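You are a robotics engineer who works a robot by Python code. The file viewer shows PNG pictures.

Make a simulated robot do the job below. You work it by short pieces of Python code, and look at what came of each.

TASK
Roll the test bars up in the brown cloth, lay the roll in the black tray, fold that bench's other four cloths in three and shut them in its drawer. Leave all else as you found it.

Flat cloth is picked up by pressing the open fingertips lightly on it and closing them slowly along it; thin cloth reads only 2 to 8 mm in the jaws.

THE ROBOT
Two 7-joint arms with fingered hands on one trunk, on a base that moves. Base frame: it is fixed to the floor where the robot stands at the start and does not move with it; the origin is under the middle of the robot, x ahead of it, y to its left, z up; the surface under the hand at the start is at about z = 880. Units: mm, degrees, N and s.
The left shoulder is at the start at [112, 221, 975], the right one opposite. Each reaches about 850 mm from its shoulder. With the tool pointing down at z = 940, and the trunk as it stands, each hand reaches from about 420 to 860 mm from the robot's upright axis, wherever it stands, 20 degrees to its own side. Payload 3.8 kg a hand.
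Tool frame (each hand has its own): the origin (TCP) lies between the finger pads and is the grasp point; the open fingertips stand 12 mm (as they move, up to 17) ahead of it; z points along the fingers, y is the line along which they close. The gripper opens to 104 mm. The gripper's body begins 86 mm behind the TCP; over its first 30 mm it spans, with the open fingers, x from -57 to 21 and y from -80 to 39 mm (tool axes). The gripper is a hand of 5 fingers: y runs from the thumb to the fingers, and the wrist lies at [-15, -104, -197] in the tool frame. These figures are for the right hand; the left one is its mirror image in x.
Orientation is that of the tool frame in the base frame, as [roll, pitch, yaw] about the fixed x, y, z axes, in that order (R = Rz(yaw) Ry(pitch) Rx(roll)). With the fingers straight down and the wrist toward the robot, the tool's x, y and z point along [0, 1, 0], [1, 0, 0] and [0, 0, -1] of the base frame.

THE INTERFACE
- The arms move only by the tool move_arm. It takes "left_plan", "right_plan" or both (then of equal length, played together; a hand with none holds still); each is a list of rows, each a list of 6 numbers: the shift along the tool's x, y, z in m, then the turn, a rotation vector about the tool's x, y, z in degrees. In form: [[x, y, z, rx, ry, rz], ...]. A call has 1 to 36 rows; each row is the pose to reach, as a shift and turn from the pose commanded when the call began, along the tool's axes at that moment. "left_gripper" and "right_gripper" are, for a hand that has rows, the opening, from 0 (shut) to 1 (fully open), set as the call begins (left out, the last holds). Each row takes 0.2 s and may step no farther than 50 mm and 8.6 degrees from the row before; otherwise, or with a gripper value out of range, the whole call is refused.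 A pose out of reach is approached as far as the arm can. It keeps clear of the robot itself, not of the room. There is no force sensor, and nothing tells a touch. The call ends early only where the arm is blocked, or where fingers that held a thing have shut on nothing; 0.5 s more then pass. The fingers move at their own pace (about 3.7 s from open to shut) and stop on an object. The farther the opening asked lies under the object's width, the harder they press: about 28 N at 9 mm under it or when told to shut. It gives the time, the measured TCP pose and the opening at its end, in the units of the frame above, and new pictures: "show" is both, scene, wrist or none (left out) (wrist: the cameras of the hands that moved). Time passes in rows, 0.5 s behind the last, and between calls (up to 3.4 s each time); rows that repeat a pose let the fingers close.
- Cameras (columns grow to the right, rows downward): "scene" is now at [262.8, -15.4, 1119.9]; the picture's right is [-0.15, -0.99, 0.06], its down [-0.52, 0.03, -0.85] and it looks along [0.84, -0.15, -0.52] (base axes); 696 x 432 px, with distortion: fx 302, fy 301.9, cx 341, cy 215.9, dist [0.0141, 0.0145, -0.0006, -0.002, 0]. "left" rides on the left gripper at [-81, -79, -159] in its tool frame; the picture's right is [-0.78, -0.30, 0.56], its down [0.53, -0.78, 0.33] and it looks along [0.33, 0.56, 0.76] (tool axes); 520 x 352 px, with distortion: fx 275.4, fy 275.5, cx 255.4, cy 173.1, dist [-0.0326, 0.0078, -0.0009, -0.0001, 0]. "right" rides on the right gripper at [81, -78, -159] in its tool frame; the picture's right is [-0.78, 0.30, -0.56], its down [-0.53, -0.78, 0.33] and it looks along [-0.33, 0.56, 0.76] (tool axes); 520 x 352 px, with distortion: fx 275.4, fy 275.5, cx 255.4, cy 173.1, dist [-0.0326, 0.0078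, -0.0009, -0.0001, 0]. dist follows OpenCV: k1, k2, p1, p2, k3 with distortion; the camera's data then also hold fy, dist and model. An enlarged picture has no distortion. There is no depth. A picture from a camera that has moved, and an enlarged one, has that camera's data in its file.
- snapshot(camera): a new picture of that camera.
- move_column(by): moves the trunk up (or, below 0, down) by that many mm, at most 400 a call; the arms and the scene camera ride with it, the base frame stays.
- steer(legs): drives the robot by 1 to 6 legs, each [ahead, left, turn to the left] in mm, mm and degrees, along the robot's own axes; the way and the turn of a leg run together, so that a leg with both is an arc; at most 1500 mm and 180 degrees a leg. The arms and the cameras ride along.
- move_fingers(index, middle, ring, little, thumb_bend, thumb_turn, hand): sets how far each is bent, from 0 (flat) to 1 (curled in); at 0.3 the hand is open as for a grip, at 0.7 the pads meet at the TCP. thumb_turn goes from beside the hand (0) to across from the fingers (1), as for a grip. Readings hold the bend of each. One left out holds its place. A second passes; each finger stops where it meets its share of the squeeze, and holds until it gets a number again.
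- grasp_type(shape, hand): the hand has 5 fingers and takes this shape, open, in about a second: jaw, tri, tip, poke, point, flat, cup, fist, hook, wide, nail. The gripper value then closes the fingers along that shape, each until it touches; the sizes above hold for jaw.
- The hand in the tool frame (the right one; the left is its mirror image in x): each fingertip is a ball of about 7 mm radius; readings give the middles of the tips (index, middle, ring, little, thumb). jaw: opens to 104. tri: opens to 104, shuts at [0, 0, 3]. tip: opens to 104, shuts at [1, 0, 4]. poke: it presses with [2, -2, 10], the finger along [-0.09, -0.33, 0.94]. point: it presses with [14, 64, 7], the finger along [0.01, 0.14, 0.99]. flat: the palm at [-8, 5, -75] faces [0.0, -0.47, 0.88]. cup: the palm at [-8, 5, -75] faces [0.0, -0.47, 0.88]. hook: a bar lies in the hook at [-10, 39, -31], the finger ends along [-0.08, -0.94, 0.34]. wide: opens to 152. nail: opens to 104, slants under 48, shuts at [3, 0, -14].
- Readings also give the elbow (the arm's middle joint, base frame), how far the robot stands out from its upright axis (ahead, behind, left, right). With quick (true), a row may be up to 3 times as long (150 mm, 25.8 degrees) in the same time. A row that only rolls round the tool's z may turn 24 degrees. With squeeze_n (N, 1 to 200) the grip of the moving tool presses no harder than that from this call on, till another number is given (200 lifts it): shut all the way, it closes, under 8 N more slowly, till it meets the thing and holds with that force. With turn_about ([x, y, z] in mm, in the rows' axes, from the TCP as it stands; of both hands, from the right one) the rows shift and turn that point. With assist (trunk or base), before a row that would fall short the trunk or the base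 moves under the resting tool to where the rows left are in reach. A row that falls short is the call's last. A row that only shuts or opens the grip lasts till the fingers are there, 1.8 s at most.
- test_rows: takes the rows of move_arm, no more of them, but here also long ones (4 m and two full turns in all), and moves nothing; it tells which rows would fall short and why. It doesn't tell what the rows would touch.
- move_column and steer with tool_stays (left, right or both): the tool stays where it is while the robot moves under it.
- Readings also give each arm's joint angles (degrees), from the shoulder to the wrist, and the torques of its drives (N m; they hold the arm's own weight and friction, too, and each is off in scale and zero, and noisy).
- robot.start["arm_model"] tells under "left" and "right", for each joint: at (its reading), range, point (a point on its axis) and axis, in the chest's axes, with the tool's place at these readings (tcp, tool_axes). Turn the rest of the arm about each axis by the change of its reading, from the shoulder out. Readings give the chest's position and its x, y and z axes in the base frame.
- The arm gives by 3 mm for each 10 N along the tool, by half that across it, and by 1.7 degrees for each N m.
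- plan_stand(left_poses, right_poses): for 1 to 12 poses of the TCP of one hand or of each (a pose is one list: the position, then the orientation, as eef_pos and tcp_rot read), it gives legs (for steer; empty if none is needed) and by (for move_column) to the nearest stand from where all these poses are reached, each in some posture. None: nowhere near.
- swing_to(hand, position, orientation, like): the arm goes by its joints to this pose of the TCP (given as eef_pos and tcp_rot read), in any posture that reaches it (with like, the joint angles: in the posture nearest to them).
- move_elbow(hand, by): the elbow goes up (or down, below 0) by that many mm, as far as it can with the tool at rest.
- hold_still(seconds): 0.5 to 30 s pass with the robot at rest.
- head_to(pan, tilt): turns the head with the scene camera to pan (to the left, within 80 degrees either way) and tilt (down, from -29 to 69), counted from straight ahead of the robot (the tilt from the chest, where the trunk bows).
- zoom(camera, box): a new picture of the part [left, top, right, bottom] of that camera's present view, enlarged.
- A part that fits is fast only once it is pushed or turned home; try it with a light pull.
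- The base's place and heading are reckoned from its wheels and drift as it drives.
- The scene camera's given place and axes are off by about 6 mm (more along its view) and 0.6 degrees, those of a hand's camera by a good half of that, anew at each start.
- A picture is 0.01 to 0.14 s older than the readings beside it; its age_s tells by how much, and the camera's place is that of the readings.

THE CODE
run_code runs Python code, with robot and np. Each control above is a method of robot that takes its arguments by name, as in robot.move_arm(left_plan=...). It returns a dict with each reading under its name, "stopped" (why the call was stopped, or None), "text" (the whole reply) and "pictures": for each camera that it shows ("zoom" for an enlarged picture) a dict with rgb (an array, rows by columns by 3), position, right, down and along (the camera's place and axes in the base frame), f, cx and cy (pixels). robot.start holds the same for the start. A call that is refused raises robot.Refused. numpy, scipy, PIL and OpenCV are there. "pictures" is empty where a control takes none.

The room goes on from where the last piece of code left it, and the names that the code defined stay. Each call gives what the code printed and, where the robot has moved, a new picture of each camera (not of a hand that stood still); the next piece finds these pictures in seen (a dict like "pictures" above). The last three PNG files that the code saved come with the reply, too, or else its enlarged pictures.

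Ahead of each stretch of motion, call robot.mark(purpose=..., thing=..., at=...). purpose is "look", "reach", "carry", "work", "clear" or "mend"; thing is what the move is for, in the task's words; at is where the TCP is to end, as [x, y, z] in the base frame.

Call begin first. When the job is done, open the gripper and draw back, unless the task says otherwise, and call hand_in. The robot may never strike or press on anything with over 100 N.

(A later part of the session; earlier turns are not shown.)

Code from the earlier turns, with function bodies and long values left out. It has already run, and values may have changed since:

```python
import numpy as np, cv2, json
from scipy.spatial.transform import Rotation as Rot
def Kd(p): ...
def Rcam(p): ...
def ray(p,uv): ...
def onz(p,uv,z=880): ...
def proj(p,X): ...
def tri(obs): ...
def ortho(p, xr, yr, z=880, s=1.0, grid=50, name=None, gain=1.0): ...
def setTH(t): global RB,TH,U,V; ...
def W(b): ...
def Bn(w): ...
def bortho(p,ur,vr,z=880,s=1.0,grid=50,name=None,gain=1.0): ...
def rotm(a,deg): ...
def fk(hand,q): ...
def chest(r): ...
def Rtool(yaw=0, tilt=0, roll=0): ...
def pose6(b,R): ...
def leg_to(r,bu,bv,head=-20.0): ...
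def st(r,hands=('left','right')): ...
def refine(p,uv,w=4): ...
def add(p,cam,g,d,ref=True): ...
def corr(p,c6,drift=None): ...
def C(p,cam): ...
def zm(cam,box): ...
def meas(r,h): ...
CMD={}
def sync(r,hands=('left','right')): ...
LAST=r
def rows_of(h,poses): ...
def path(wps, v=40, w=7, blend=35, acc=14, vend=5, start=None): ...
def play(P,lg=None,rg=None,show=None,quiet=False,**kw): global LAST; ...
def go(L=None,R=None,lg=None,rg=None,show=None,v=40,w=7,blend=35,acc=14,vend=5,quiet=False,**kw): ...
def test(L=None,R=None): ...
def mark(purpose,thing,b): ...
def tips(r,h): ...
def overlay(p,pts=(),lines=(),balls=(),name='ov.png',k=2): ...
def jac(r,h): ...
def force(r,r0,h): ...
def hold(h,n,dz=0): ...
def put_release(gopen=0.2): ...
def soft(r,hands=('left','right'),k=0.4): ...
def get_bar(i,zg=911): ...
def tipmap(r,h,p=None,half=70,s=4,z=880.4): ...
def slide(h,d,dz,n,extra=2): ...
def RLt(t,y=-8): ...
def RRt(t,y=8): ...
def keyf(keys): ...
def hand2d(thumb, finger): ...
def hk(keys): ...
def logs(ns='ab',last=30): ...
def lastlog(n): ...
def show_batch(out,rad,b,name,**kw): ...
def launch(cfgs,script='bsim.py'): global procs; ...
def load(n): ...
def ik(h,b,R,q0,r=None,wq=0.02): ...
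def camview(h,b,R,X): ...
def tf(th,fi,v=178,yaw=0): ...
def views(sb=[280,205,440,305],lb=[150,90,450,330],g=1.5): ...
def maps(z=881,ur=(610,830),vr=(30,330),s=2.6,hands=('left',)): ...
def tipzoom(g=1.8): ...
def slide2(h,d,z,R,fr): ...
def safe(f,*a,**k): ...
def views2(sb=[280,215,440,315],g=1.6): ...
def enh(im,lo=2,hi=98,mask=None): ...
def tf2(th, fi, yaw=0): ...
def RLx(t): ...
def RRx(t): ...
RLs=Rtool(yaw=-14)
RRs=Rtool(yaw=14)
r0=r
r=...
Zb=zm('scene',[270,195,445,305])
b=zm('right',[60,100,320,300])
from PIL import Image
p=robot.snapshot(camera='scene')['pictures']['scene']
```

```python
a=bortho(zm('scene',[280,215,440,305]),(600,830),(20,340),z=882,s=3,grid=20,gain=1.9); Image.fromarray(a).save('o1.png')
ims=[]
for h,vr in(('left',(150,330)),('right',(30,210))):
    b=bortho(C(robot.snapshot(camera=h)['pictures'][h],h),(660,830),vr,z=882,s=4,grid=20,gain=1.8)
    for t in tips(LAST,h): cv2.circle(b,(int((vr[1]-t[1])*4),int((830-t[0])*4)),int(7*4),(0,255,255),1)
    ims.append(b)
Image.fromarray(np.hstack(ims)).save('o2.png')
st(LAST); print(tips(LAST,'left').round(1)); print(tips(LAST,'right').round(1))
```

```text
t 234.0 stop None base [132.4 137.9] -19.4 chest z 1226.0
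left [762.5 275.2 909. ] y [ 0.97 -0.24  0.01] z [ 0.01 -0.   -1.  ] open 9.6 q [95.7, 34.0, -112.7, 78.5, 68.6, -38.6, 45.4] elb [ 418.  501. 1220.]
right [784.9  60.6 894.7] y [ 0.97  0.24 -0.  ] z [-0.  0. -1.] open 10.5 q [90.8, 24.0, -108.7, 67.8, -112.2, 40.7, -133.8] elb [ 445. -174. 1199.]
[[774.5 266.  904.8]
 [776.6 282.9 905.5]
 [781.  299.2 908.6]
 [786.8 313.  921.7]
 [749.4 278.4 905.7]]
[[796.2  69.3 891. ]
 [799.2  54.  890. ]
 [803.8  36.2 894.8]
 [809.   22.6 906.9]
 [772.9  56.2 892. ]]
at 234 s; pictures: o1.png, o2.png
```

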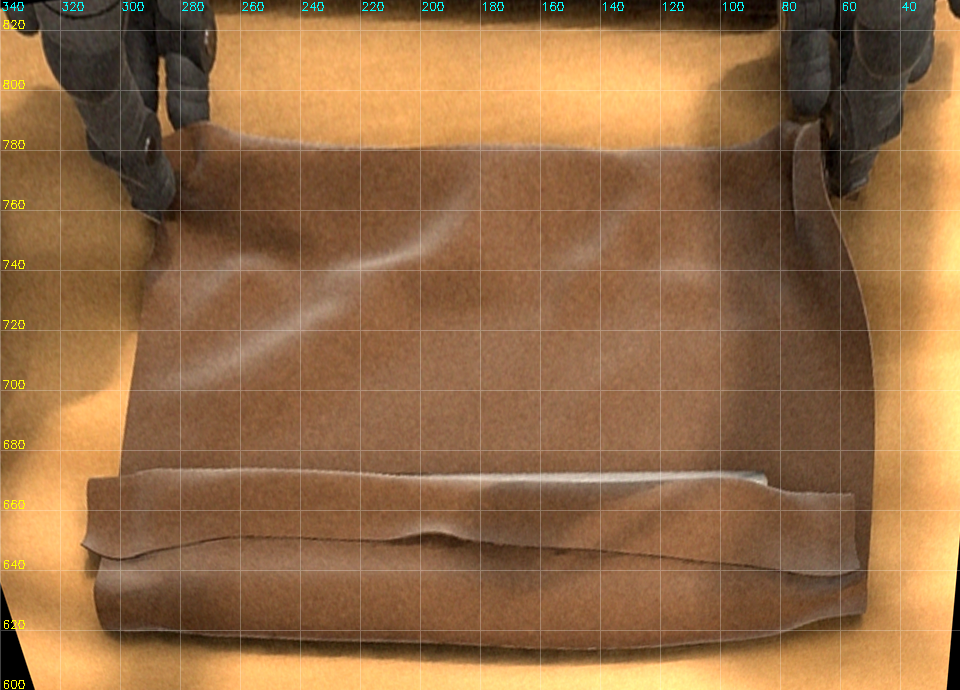

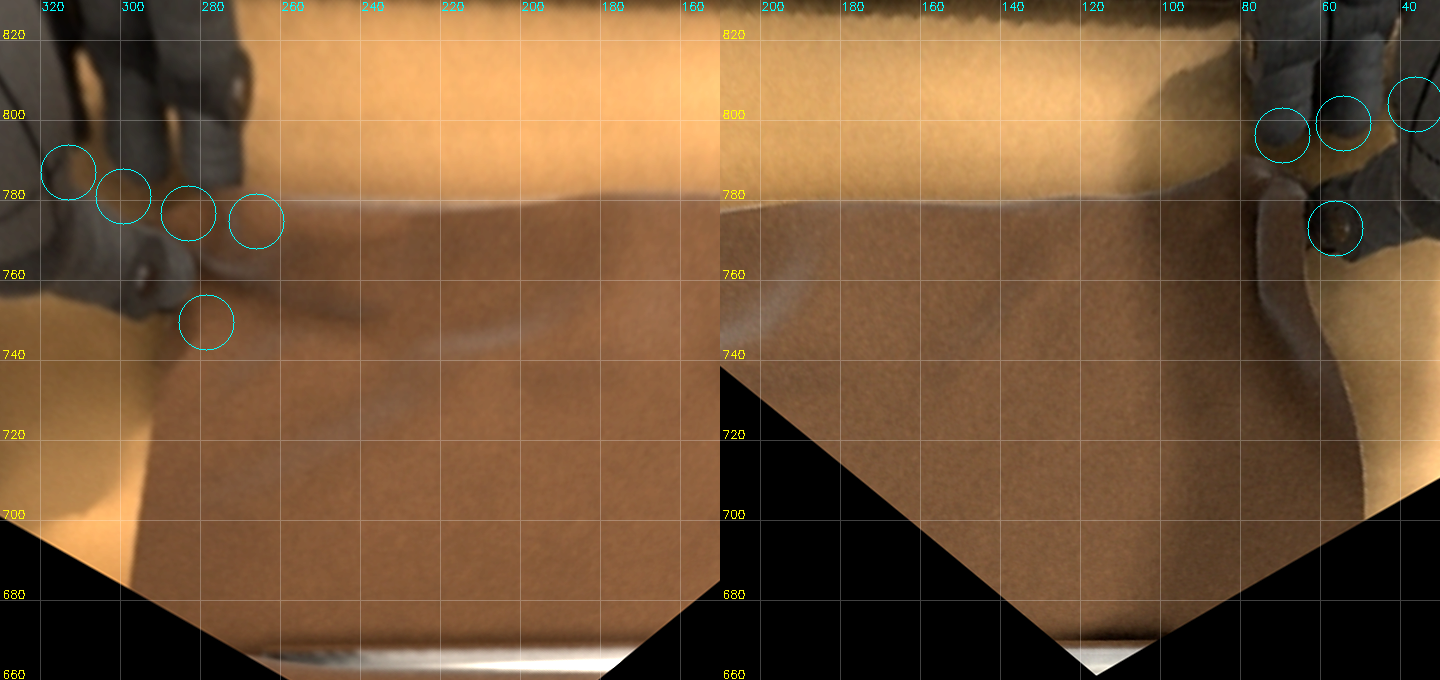

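```python
RL2=Rtool(yaw=-19,tilt=10); RR2=Rtool(yaw=19,tilt=10)
def thumb_at(b,R,y=-12.5):
    return np.array(b,float)-R@np.array([0,y,3.0])
pl=thumb_at([745,272,890.0],RL2); pr=thumb_at([745,80,890.0],RR2)
print(pl,pr)
P=path({'left':[(np.array([761,272,909.]),RLs),(pl+[0,0,12],RL2),(pl,RL2)],'right':[(np.array([783,61,909.]),RRs),(pr+[0,0,14],RR2),(pr,RR2)]},v=22,acc=10,vend=3,blend=12)
print(len(P['left'])); test(L=P['left'],R=P['right'])
```

```text
[756.14686257 268.16182742 895.12502548] [756.14686257  83.83817258 895.12502548]
5
every row is in reach
left fingertips at the last pose, as now bent (base frame): [[809.0, -20.0, 894.0], [819.0, -6.0, 894.0], [829.0, 8.0, 898.0], [839.0, 19.0, 910.0], [793.0, 1.0, 890.0]]
right fingertips at the last pose, as now bent (base frame): [[753.0, -174.0, 893.0], [752.0, -191.0, 893.0], [752.0, -208.0, 897.0], [750.0, -223.0, 909.0], [727.0, -180.0, 890.0]]
at 234 s; pictures: scene
```

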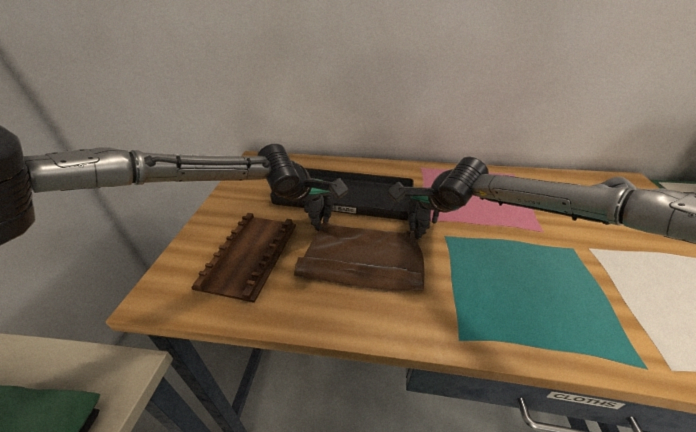

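```python
mark('reach','brown cloth',pr)
P=path({'left':[(np.array([762,273,909.]),RLs),(pl+[0,0,12],RL2),(pl,RL2)],'right':[(np.array([785,60,910.]),RRs),(pr+[0,0,14],RR2),(pr,RR2)]},v=16,acc=10,vend=3,blend=8)
print([p.round().tolist() for p,_ in P['right']])
r0=LAST
r=safe(play,P)
for h in('left','right'): print(tips(r,h).round(1))
views2()
```

```text
[[785.0, 60.0, 901.0], [779.0, 65.0, 910.0], [768.0, 74.0, 909.0], [758.0, 82.0, 908.0], [756.0, 84.0, 898.0], [756.0, 84.0, 895.0]]
left t 235.6 at [755.3 268.4 897.3] err [-0.8  0.3  2.2] rot err [-0.  -0.3 -0.1] open 9.9 q [91, 40, -111, 86, 47, -30, 58]
right t 235.6 at [755.8  83.4 897.1] err [-0.3 -0.4  2. ] rot err [-0.   0.1 -0.2] open 10.5 q [90, 30, -110, 84, -137, 36, -114]
[[767.  258.  895.5]
 [770.5 274.7 895.9]
 [775.8 290.8 899. ]
 [780.6 304.7 912.4]
 [743.3 272.5 891.7]]
[[766.3  92.8 895.4]
 [771.3  78.2 894.7]
 [776.5  60.6 899.4]
 [780.7  46.8 911.7]
 [743.9  79.5 892.1]]
at 236 s; pictures: scene, right, left, v1.png, v2.png
```

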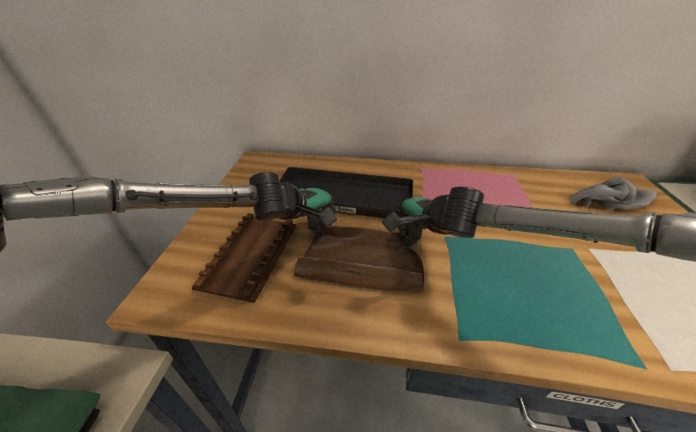

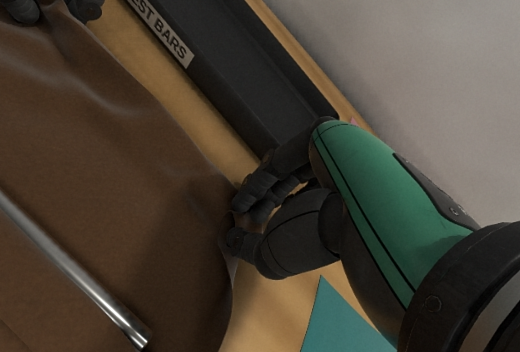

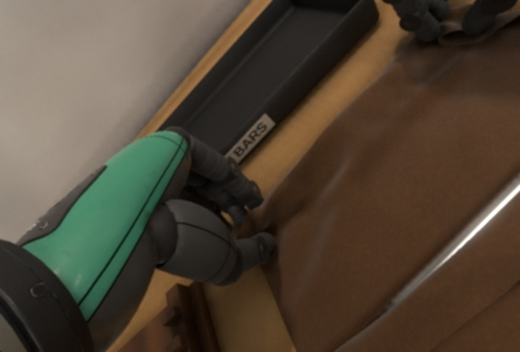

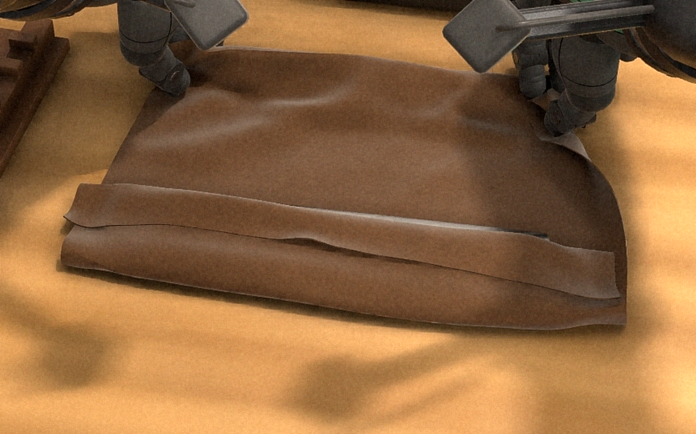

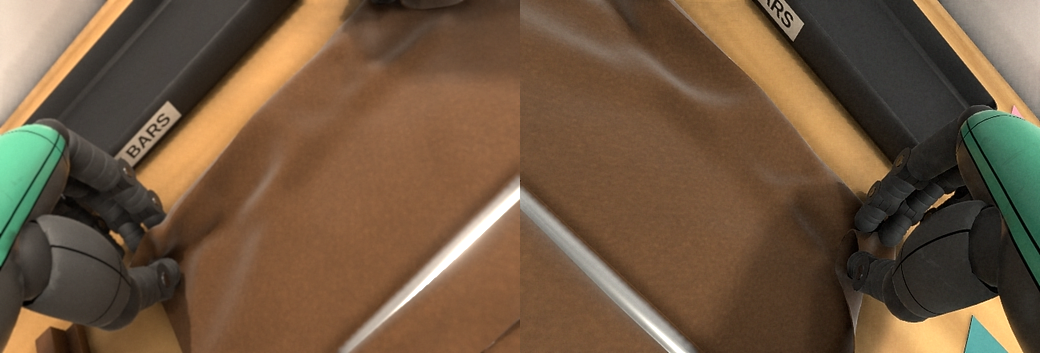

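```python
pl2=pl+[-52,10,0.6]; pr2=pr+[-52,-16,0.6]
mark('work','brown cloth',pr2)
r=safe(go,L=[(pl2,RL2)],R=[(pr2,RR2)],v=12,acc=6,vend=4)
views2()
```

```text
left t 237.3 at [704.3 278.6 896.6] err [0.1 0.4 0.9] rot err [-0.1 -0.2 -0. ] open 11.2 q [91, 48, -111, 100, 38, -35, 65]
right t 237.3 at [704.6  68.2 896.7] err [0.4 0.4 1. ] rot err [ 0.1 -0.1 -0.2] open 11.2 q [90, 39, -110, 99, -146, 41, -107]
at 237 s; pictures: scene, right, left, v1.png, v2.png
```

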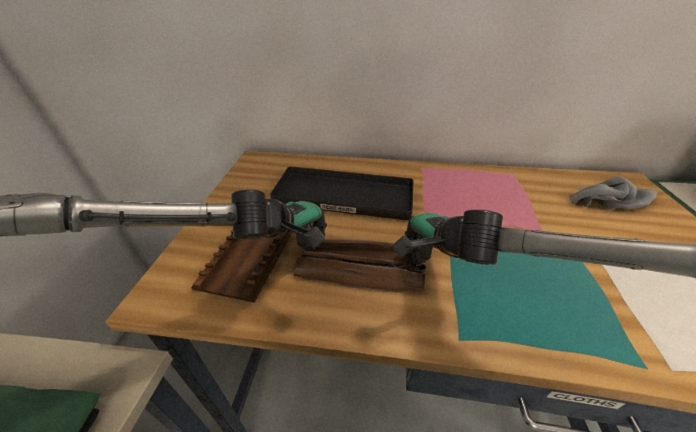

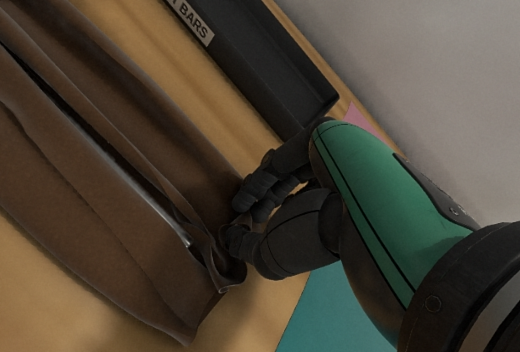

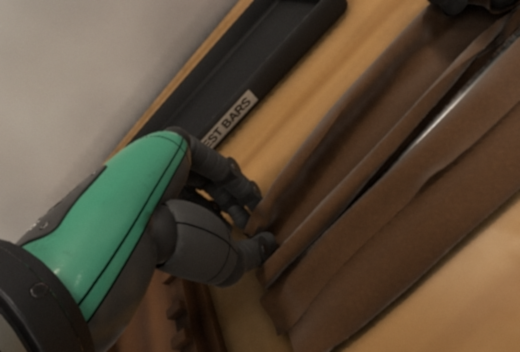

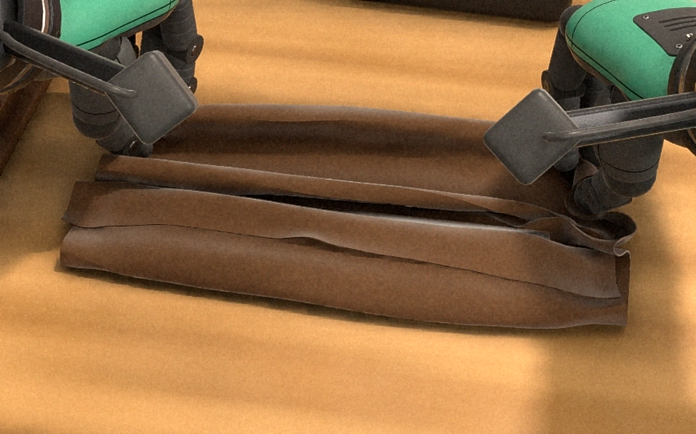

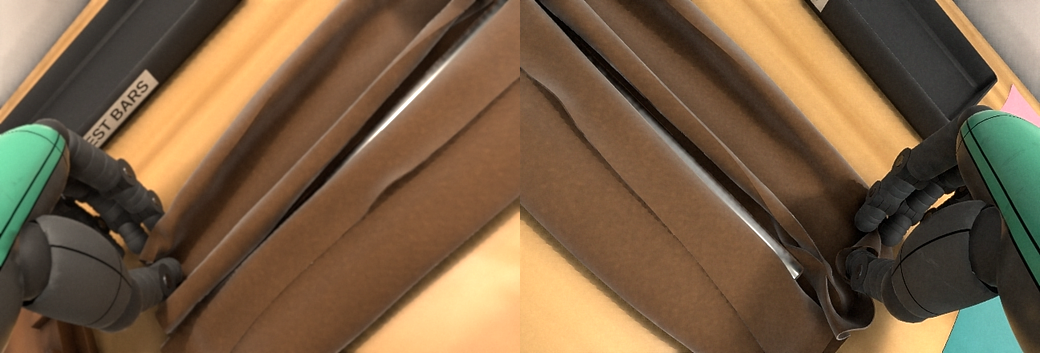

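```python
a=bortho(zm('scene',[280,215,440,305]),(600,800),(20,340),z=882,s=3,grid=20,gain=1.9); Image.fromarray(a).save('o1.png')
ims=[]
for h,vr in(('left',(150,330)),('right',(30,210))):
    b=bortho(C(robot.snapshot(camera=h)['pictures'][h],h),(630,790),vr,z=882,s=4,grid=20,gain=2.0)
    for t in tips(LAST,h): cv2.circle(b,(int((vr[1]-t[1])*4),int((790-t[0])*4)),int(7*4),(0,255,255),1)
    ims.append(b)
Image.fromarray(np.hstack(ims)).save('o2.png')
a=zm('left',[200,130,380,330]); b=zm('right',[130,130,310,330]); Image.fromarray(np.clip(np.hstack([a['rgb'],b['rgb']])*2.0,0,255).astype(np.uint8)).resize((1300,722)).save('o3.png'); print(a['rgb'].shape)
```

```text
(353, 520, 3)
at 237 s; pictures: o1.png, o2.png, o3.png
```

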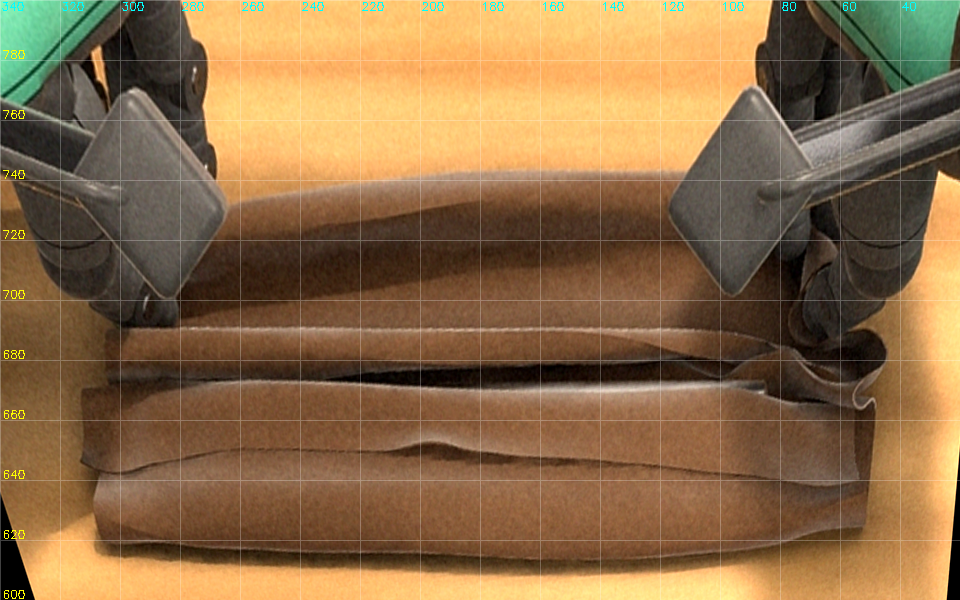

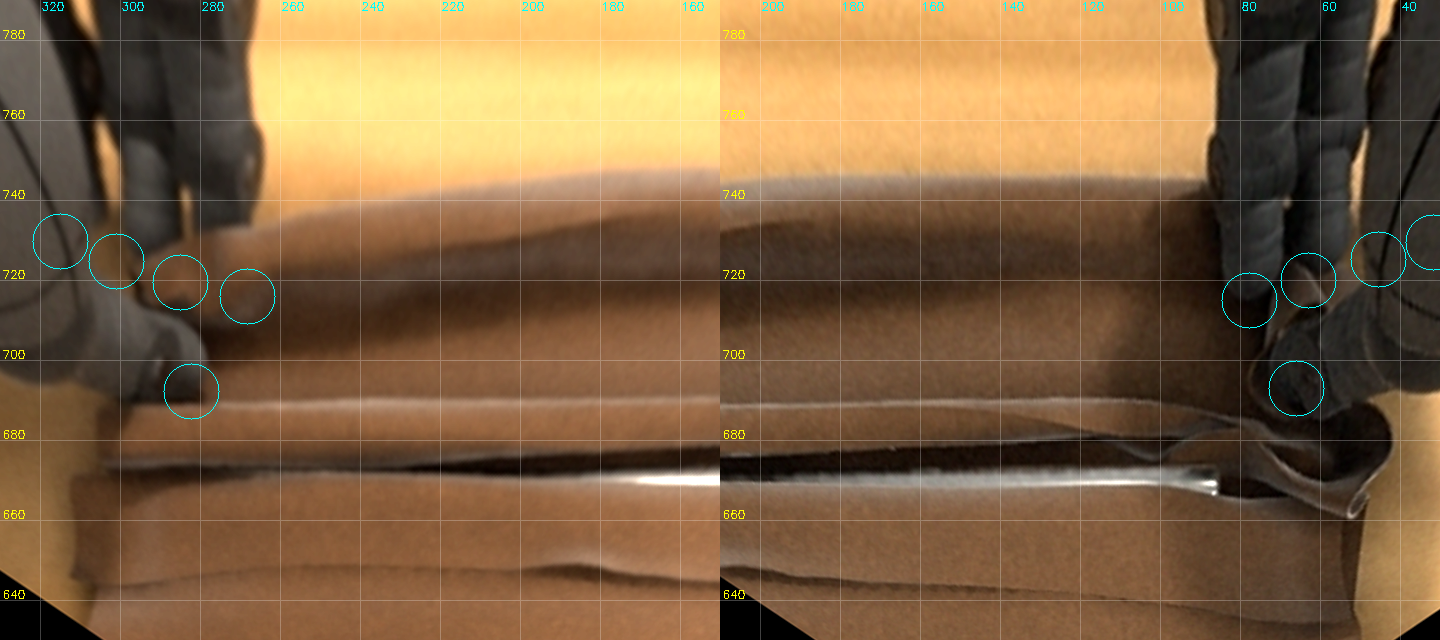

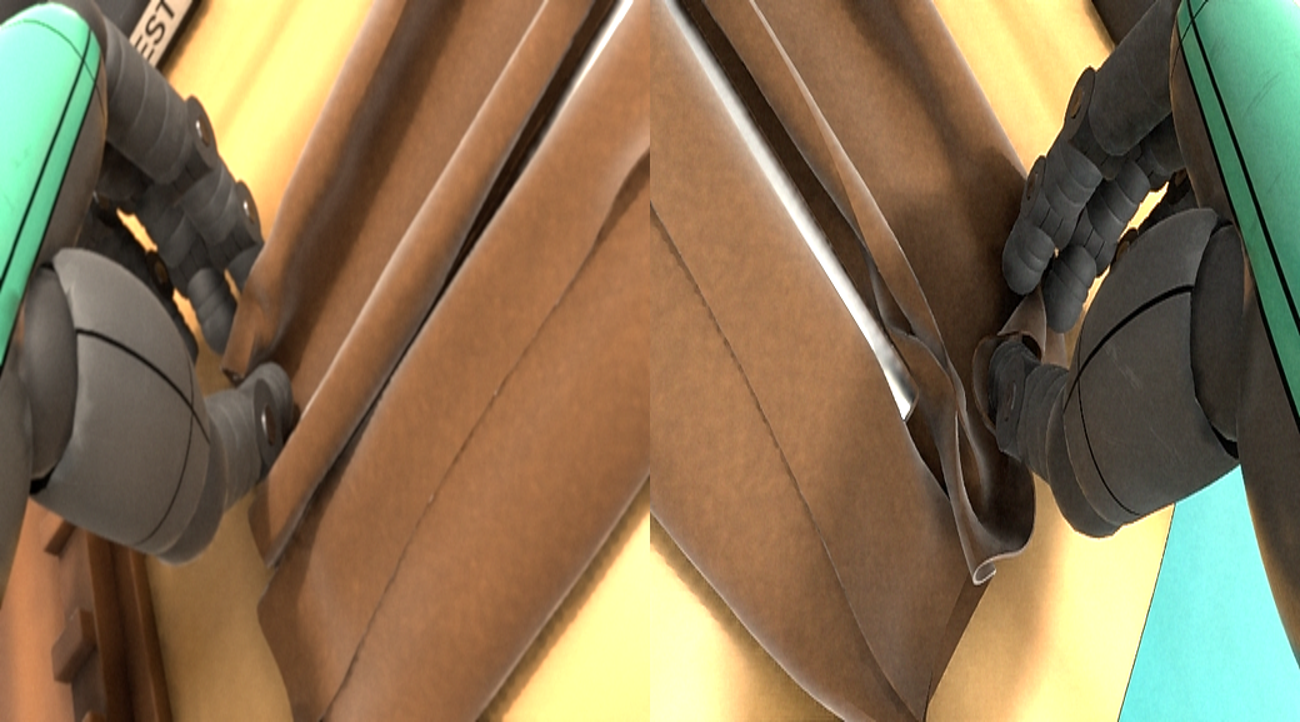

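```python
def gz(cam,box,g=2.0,gam=1.0):
    a=zm(cam,box); im=np.clip(a['rgb'].astype(float)*g/255,0,1)**gam
    return a,(im*255).astype(np.uint8)
a,ia=gz('left',[215,185,335,266],2.0,0.8); b,ib=gz('right',[175,185,295,266],2.4,0.8)
Image.fromarray(np.hstack([ia,ib])).save('o1.png')
c,ic=gz('left',[380,0,520,95],2.2,0.8); d,id_=gz('right',[0,0,140,95],2.4,0.8)
Image.fromarray(np.hstack([ic,id_])).save('o2.png')
```

```text
at 237 s; pictures: o1.png, o2.png
```

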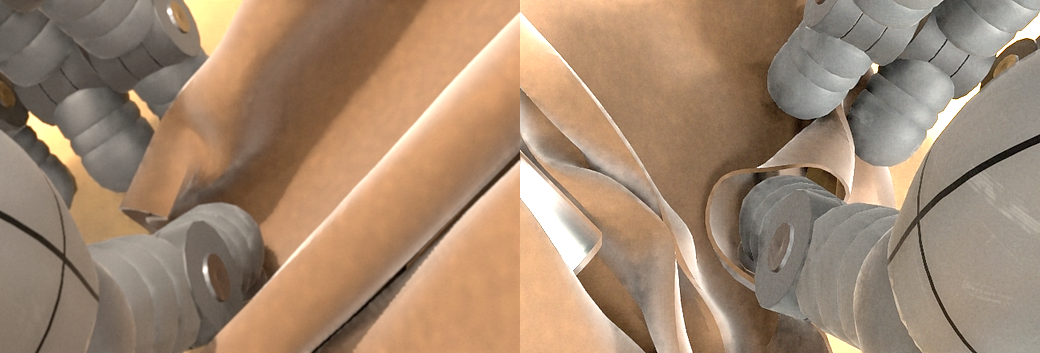

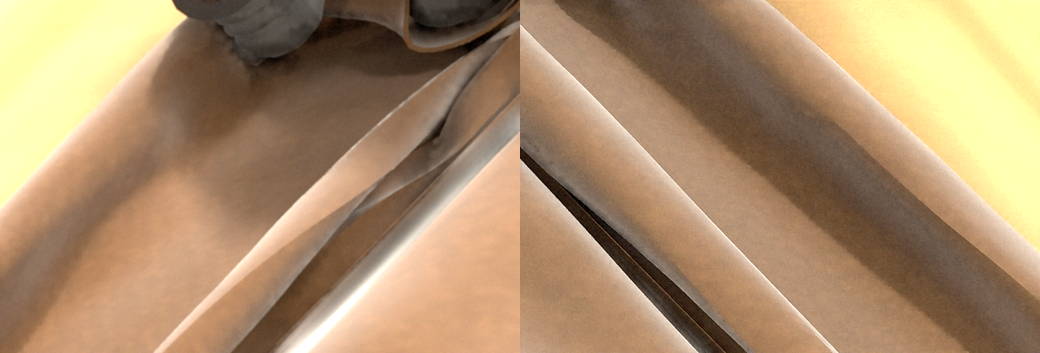

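```python
RL3=Rtool(yaw=-17,tilt=1); RR3=Rtool(yaw=17,tilt=1)
tl=CMD['left'][0]+RL2@np.array([0,-13,3.]); pl3=tl-RL3@np.array([0,-13,3.]); pl3[2]=892.5
pr3=np.array([730,86,892.0])
print(pl3)
mark('reach','brown cloth',pr3)
pr=CMD['right'][0]; pl=CMD['left'][0]
Rm=Rtool(yaw=18,tilt=6)
Pr=[(pr+[0,0,10],RR2),(pr+[2,0,22],RR2),(pr+[8,4,28],Rm)]
r=safe(play,{'right':Pr},quiet=True) if False else None
P=path({'right':[(pr+[0,0,27],RR2),(np.r_[pr3[:2],922],RR3),(pr3,RR3)]},v=14,acc=10,vend=3,blend=8)
n=len(P['right']); print([p.round().tolist() for p,_ in P['right']])
Pl=[(pl+(pl3-pl)*f,Rot.from_rotvec(f*Rot.from_matrix(RL3@RL2.T).as_rotvec()).as_matrix()@RL2) for f in np.linspace(0,1,n+1)[1:]]
test(L=Pl,R=P['right'])
```

```text
[704.91442191 278.37536551 892.5       ]
[[704.0, 68.0, 904.0], [704.0, 68.0, 916.0], [711.0, 73.0, 923.0], [721.0, 80.0, 922.0], [730.0, 86.0, 918.0], [730.0, 86.0, 906.0], [730.0, 86.0, 895.0], [730.0, 86.0, 892.0]]
every row is in reach
left fingertips at the last pose, as now bent (base frame): [[764.0, 8.0, 889.0], [774.0, 22.0, 889.0], [784.0, 36.0, 893.0], [795.0, 46.0, 905.0], [747.0, 28.0, 890.0]]
right fingertips at the last pose, as now bent (base frame): [[728.0, -163.0, 888.0], [727.0, -180.0, 888.0], [727.0, -197.0, 892.0], [727.0, -212.0, 904.0], [702.0, -167.0, 888.0]]
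at 237 s; pictures: scene
```

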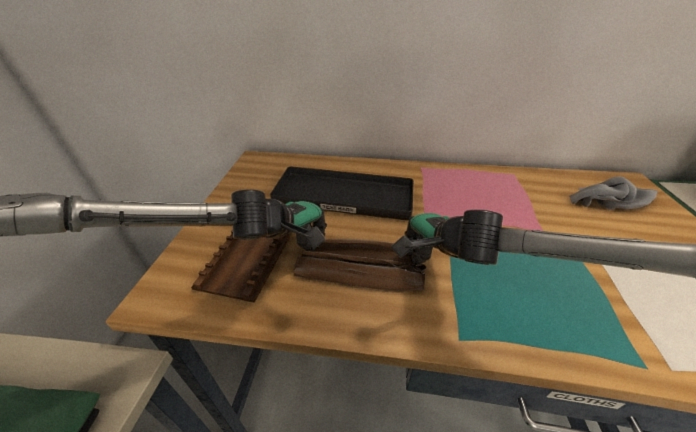

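```python
Pr=P['right'][:5]
Pl=[(pl+(pl3-pl)*f,Rot.from_rotvec(f*Rot.from_matrix(RL3@RL2.T).as_rotvec()).as_matrix()@RL2) for f in np.linspace(0,1,6)[1:]]
r=safe(play,{'left':Pl,'right':Pr},rg=0.33)
print(tips(r,'left').round(1)); print(tips(r,'right').round(1))
a,ia=gz('left',[200,170,380,292],2.0,0.8); b,ib=gz('right',[130,170,310,292],2.4,0.8)
Image.fromarray(np.hstack([ia,ib])).save('o1.png')
Image.fromarray(tipmap(r,'right',half=80)).save('o2.png')
a=bortho(zm('scene',[280,215,440,305]),(600,800),(20,340),z=882,s=3,grid=20,gain=1.9); Image.fromarray(a).save('o3.png')
```

```text
left t 239.0 at [704.6 279.  894.6] err [-0.3  0.6  2.1] rot err [-0.1 -0.2  0.2] open 10.8 q [96, 43, -115, 95, 56, -39, 55]
right t 239.0 at [729.7  85.7 917.7] err [ 0.2  0.1 -0. ] rot err [ 0.  -0.1  0.1] open 33.8 q [96, 30, -111, 86, -121, 44, -121]
[[716.2 269.2 890.6]
 [719.1 286.  891.2]
 [724.2 302.1 894.4]
 [730.5 315.7 907.5]
 [693.  284.2 891.5]]
[[751.1  98.4 914.3]
 [756.1  81.8 914.4]
 [761.9  66.4 918.4]
 [768.4  52.5 929.9]
 [706.4  78.4 914.1]]
at 239 s; pictures: scene, right, left, o1.png, o2.png, o3.png
```

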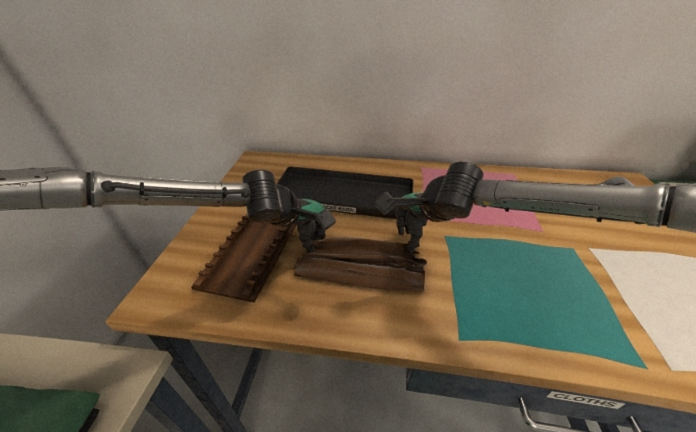

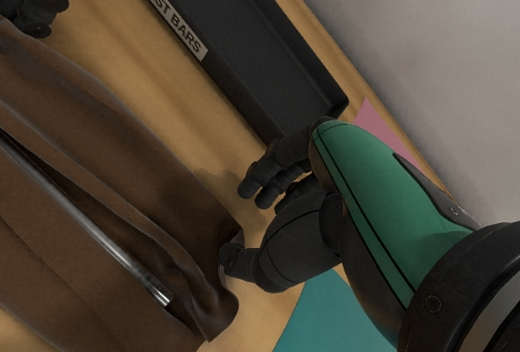

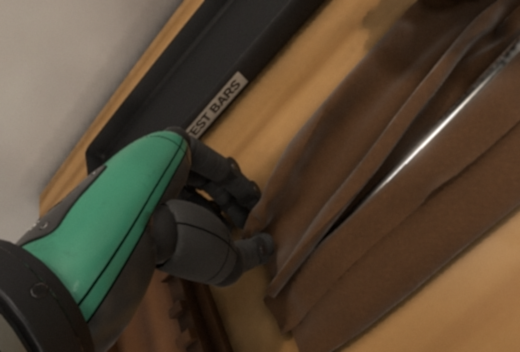

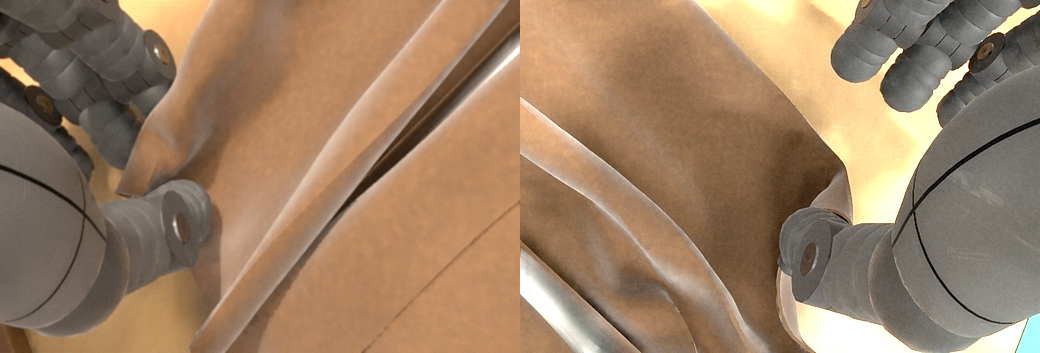

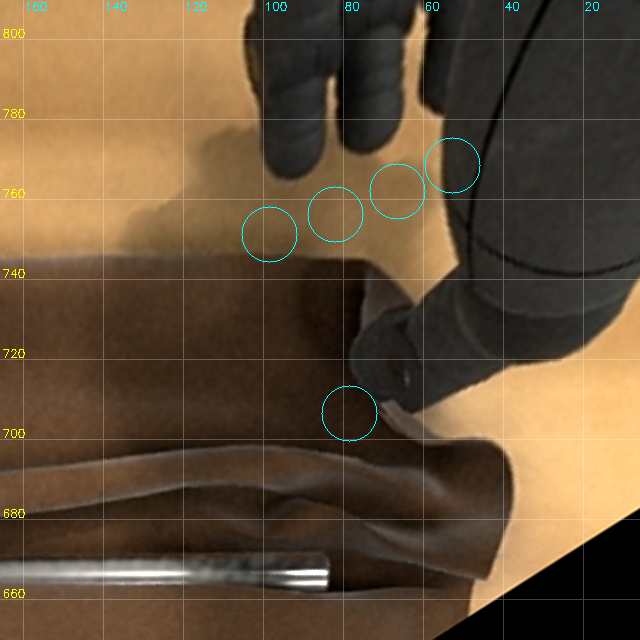

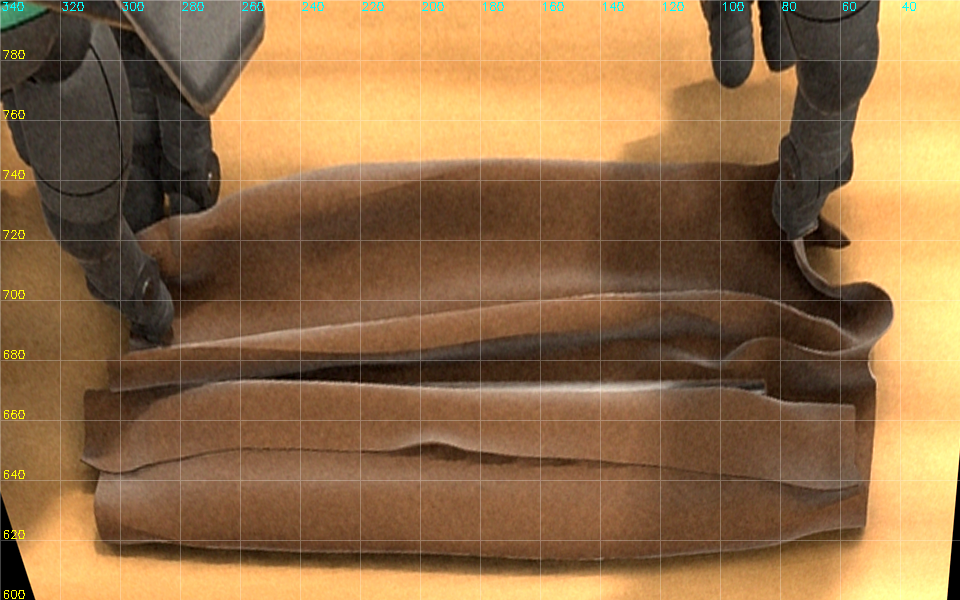

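```python
pr3=np.array([732,89.5,892.0])
r=safe(go,R=[(pr3+[0,0,14],RR3),(pr3,RR3)],v=14,acc=10,vend=3,blend=6)
print(tips(r,'right').round(1))
mark('work','brown cloth',pr3)
r=safe(play,{'left':hold('left',2),'right':hold('right',2)},lg=0,rg=0,squeeze_n=12)
for h in('left','right'): print(h,r[h+'_opening'],np.array(r[h+'_fingertips']).round(0).tolist())
tipzoom(2.2)
```

```text
right t 240.3 at [731.4  90.1 895. ] err [-0.6  0.6  3. ] rot err [ 0.2 -0.2 -0. ] open 33.8 q [93, 28, -112, 84, -123, 42, -120]
[[752.8 102.7 891.6]
 [757.8  86.1 891.7]
 [763.6  70.6 895.6]
 [770.1  56.8 907.1]
 [708.1  82.8 891.5]]
left t 242.7 at [703.9 279.  895.2] err [-1.   0.6  2.7] rot err [-0.1 -0.3  0.1] open 0.0 q [96, 43, -115, 95, 56, -39, 55]
right t 242.7 at [731.5  90.2 895.2] err [-0.5  0.7  3.2] rot err [ 0.2 -0.4  0.1] open 0.0 q [93, 28, -112, 84, -123, 42, -120]
left 0.0 [[-9.0, 4.0, 6.0], [13.0, 2.0, 3.0], [28.0, -0.0, 1.0], [43.0, 2.0, -13.0], [1.0, -5.0, 5.0]]
right 0.0 [[7.0, 2.0, 5.0], [-11.0, 4.0, 4.0], [-27.0, 0.0, 0.0], [-43.0, 2.0, -13.0], [-0.0, -10.0, 3.0]]
at 243 s; pictures: scene, right, left, o1.png
```

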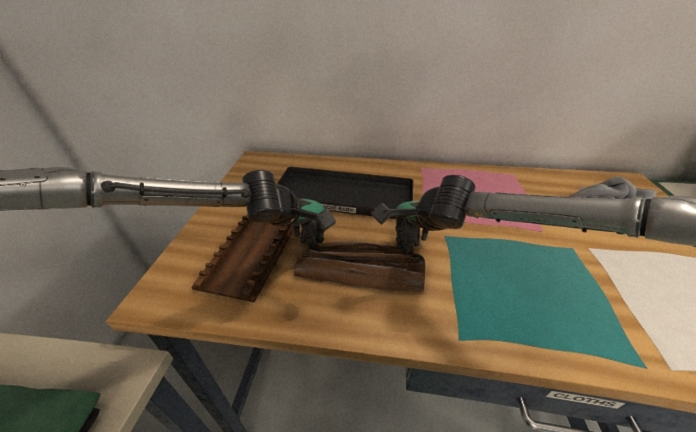

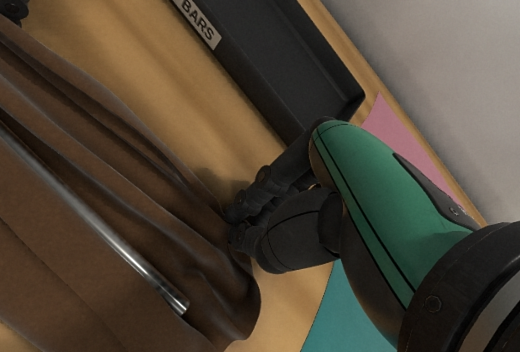

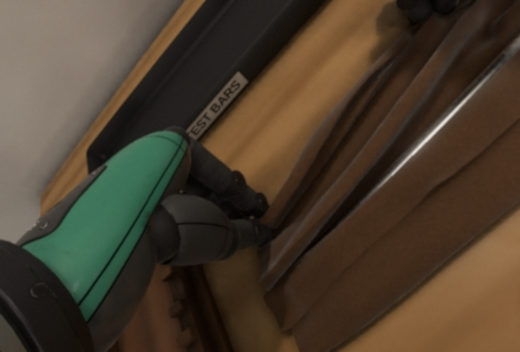

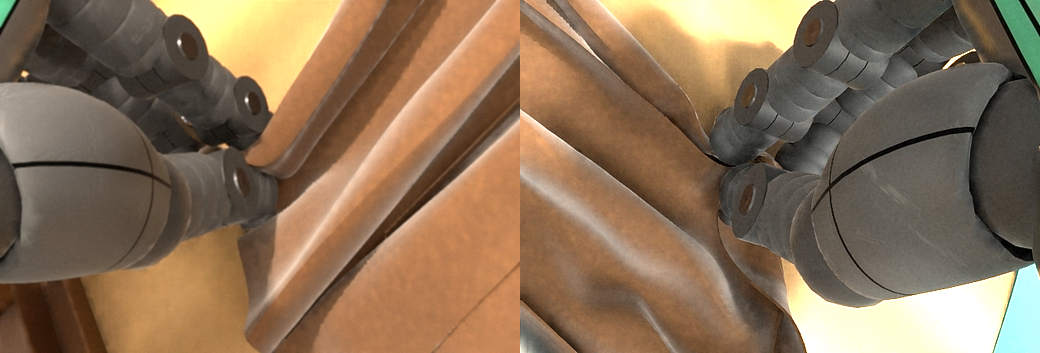

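```python
mark('work','brown cloth',[700,88,950])
r=safe(go,L=[(np.array([704,279,915.]),RL3),(np.array([696,281,950.]),RL3)],R=[(np.array([728,89,915.]),RR3),(np.array([700,88,950.]),RR3)],v=16,acc=6,vend=6,blend=15)
for h in('left','right'): print(h,r[h+'_opening'],np.array(r[h+'_fingertips']).round(0).tolist())
views2(sb=[280,205,440,305])
```

```text
left t 244.4 at [695.4 281.5 950.6] err [-0.6  0.5  0.6] rot err [-0.1 -0.2  0.1] open 0.0 q [101, 47, -112, 101, 62, -44, 51]
right t 244.4 at [700.5  88.  949.5] err [ 0.5  0.  -0.5] rot err [ 0.1  0.  -0. ] open 0.0 q [100, 34, -110, 96, -121, 49, -118]
left 0.0 [[-9.0, 4.0, 6.0], [12.0, 1.0, 4.0], [28.0, -0.0, 1.0], [43.0, 2.0, -13.0], [0.0, -3.0, 4.0]]
right 0.0 [[7.0, 2.0, 3.0], [-11.0, 4.0, 4.0], [-27.0, 0.0, 0.0], [-43.0, 2.0, -13.0], [-0.0, -10.0, 3.0]]
at 245 s; pictures: scene, right, left, v1.png, v2.png
```

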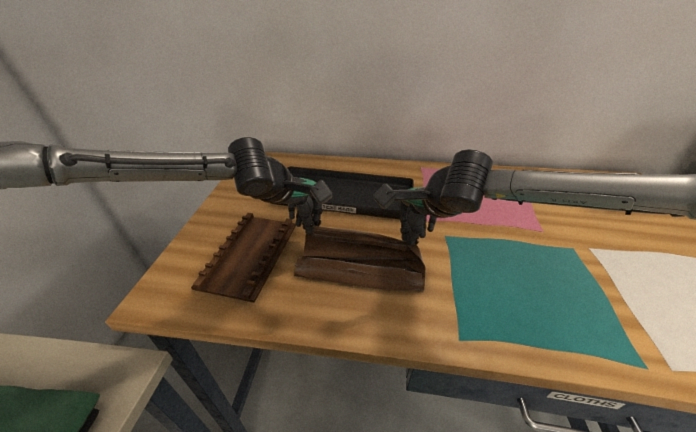

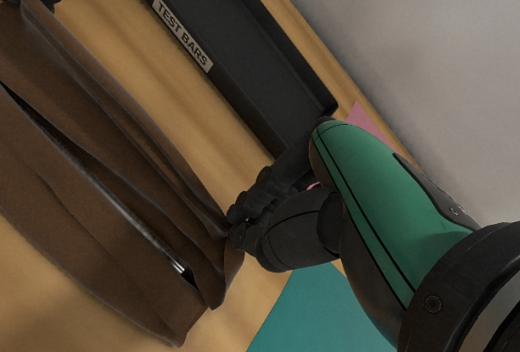

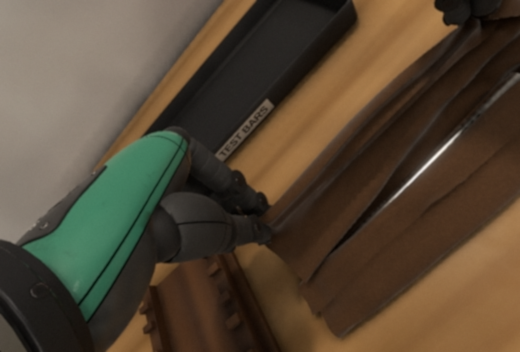

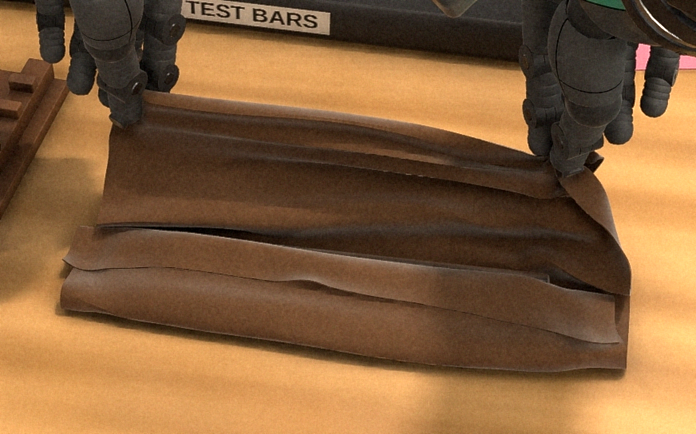

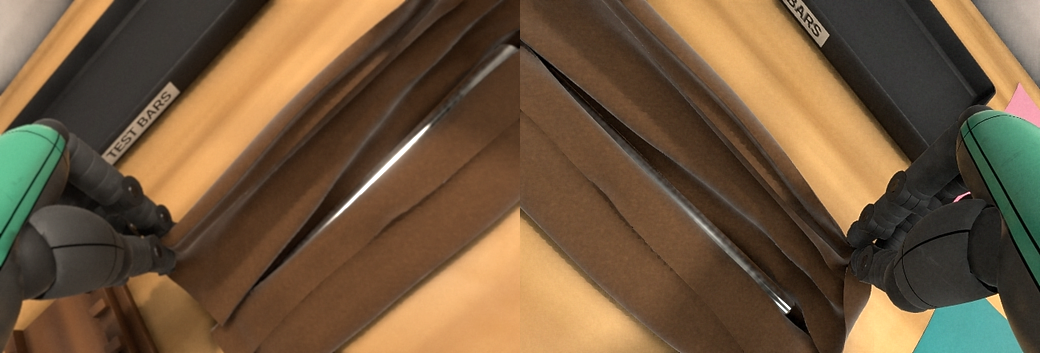

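```python
mark('work','brown cloth',[655,86,978])
r=safe(go,L=[(np.array([682,282,966.]),RL3),(np.array([655,282,972.]),RL3)],R=[(np.array([684,87,970.]),RR3),(np.array([655,86,978.]),RR3)],v=14,acc=6,vend=5,blend=15)
for h in('left','right'): print(h,r[h+'_opening'],np.array(r[h+'_fingertips']).round(0).tolist())
views2(sb=[280,205,440,305],g=1.9)
```

```text
left t 246.3 at [654.9 282.7 972.3] err [-0.1  0.7  0.3] rot err [-0.1 -0.2  0.2] open 0.0 q [105, 53, -112, 112, 60, -49, 55]
right t 246.3 at [655.4  86.  977.8] err [ 0.4  0.  -0.2] rot err [ 0.1  0.  -0. ] open 0.0 q [103, 39, -109, 108, -122, 55, -113]
left 0.0 [[-10.0, 5.0, 5.0], [12.0, 1.0, 4.0], [28.0, -0.0, 1.0], [43.0, 2.0, -13.0], [0.0, -3.0, 4.0]]
right 0.0 [[7.0, 2.0, 3.0], [-11.0, 4.0, 5.0], [-27.0, 0.0, 0.0], [-43.0, 2.0, -13.0], [-1.0, -9.0, 2.0]]
at 247 s; pictures: scene, right, left, v1.png, v2.png
```

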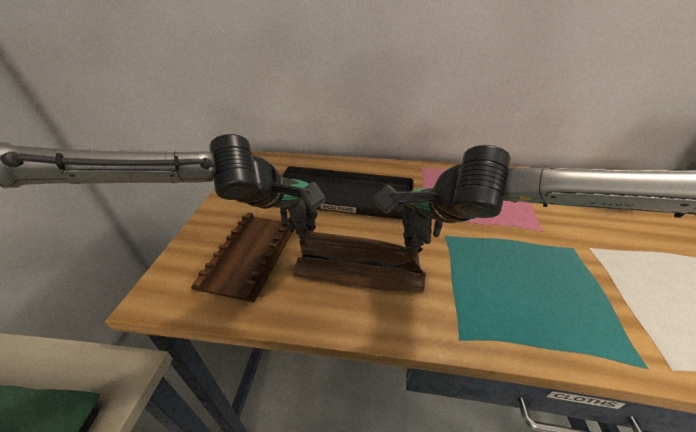

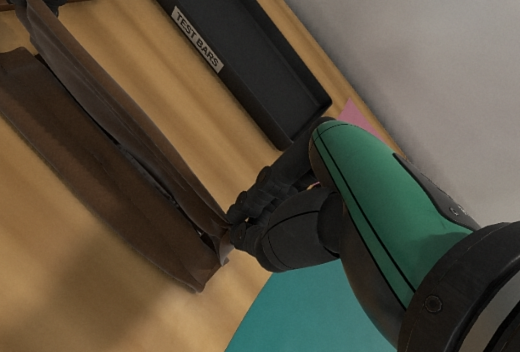

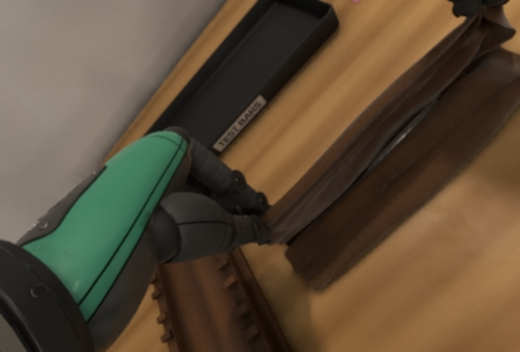

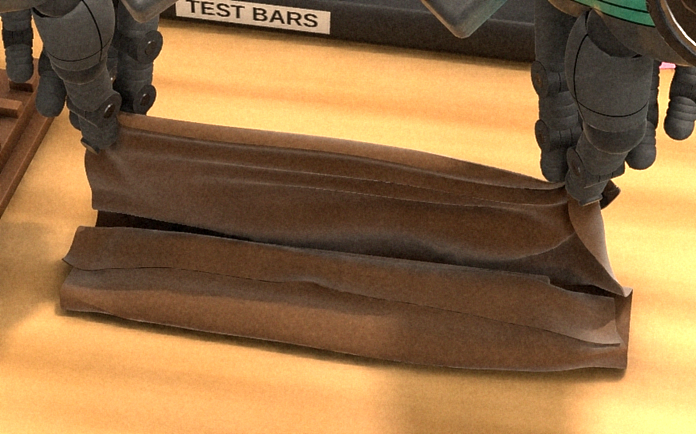

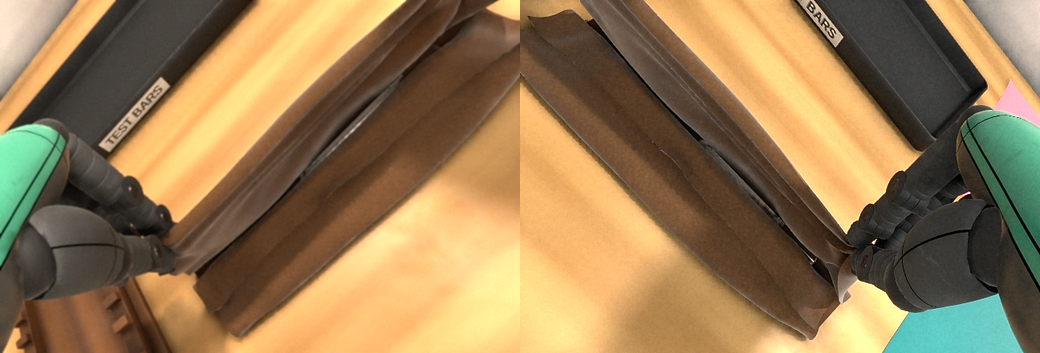

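```python
def arcp(th,rad,v): 
    t=np.radians(th); return np.array([664-rad*np.cos(t),v,907+rad*np.sin(t)])
mark('work','brown cloth',arcp(12,76,84))
r=safe(go,L=[(arcp(t,rad,v),RL3) for t,rad,v in((65,73,283),(40,75,283),(14,75,283))],R=[(arcp(t,rad,v),RR3) for t,rad,v in((65,76,85),(40,77,85),(14,77,85))],v=16,acc=6,vend=5,blend=20)
for h in('left','right'): print(h,r[h+'_opening'],np.array(r[h+'_fingertips']).round(0).tolist())
views2(sb=[280,215,440,315],g=1.9)
```

```text
left t 248.6 at [591.5 283.5 925.7] err [0.3 0.5 0.6] rot err [-0.  -0.1  0.1] open 0.0 q [101, 59, -116, 124, 45, -50, 66]
right t 248.6 at [589.4  85.3 925.1] err [ 0.1  0.3 -0.5] rot err [0.1 0.1 0. ] open 0.0 q [99, 42, -113, 120, -137, 58, -100]
left 0.0 [[-10.0, 5.0, 5.0], [12.0, 1.0, 4.0], [28.0, -0.0, 1.0], [43.0, 2.0, -13.0], [0.0, -3.0, 4.0]]
right 0.0 [[7.0, 2.0, 3.0], [-11.0, 4.0, 5.0], [-27.0, 0.0, 0.0], [-43.0, 2.0, -13.0], [-1.0, -9.0, 2.0]]
at 249 s; pictures: scene, right, left, v1.png, v2.png
```

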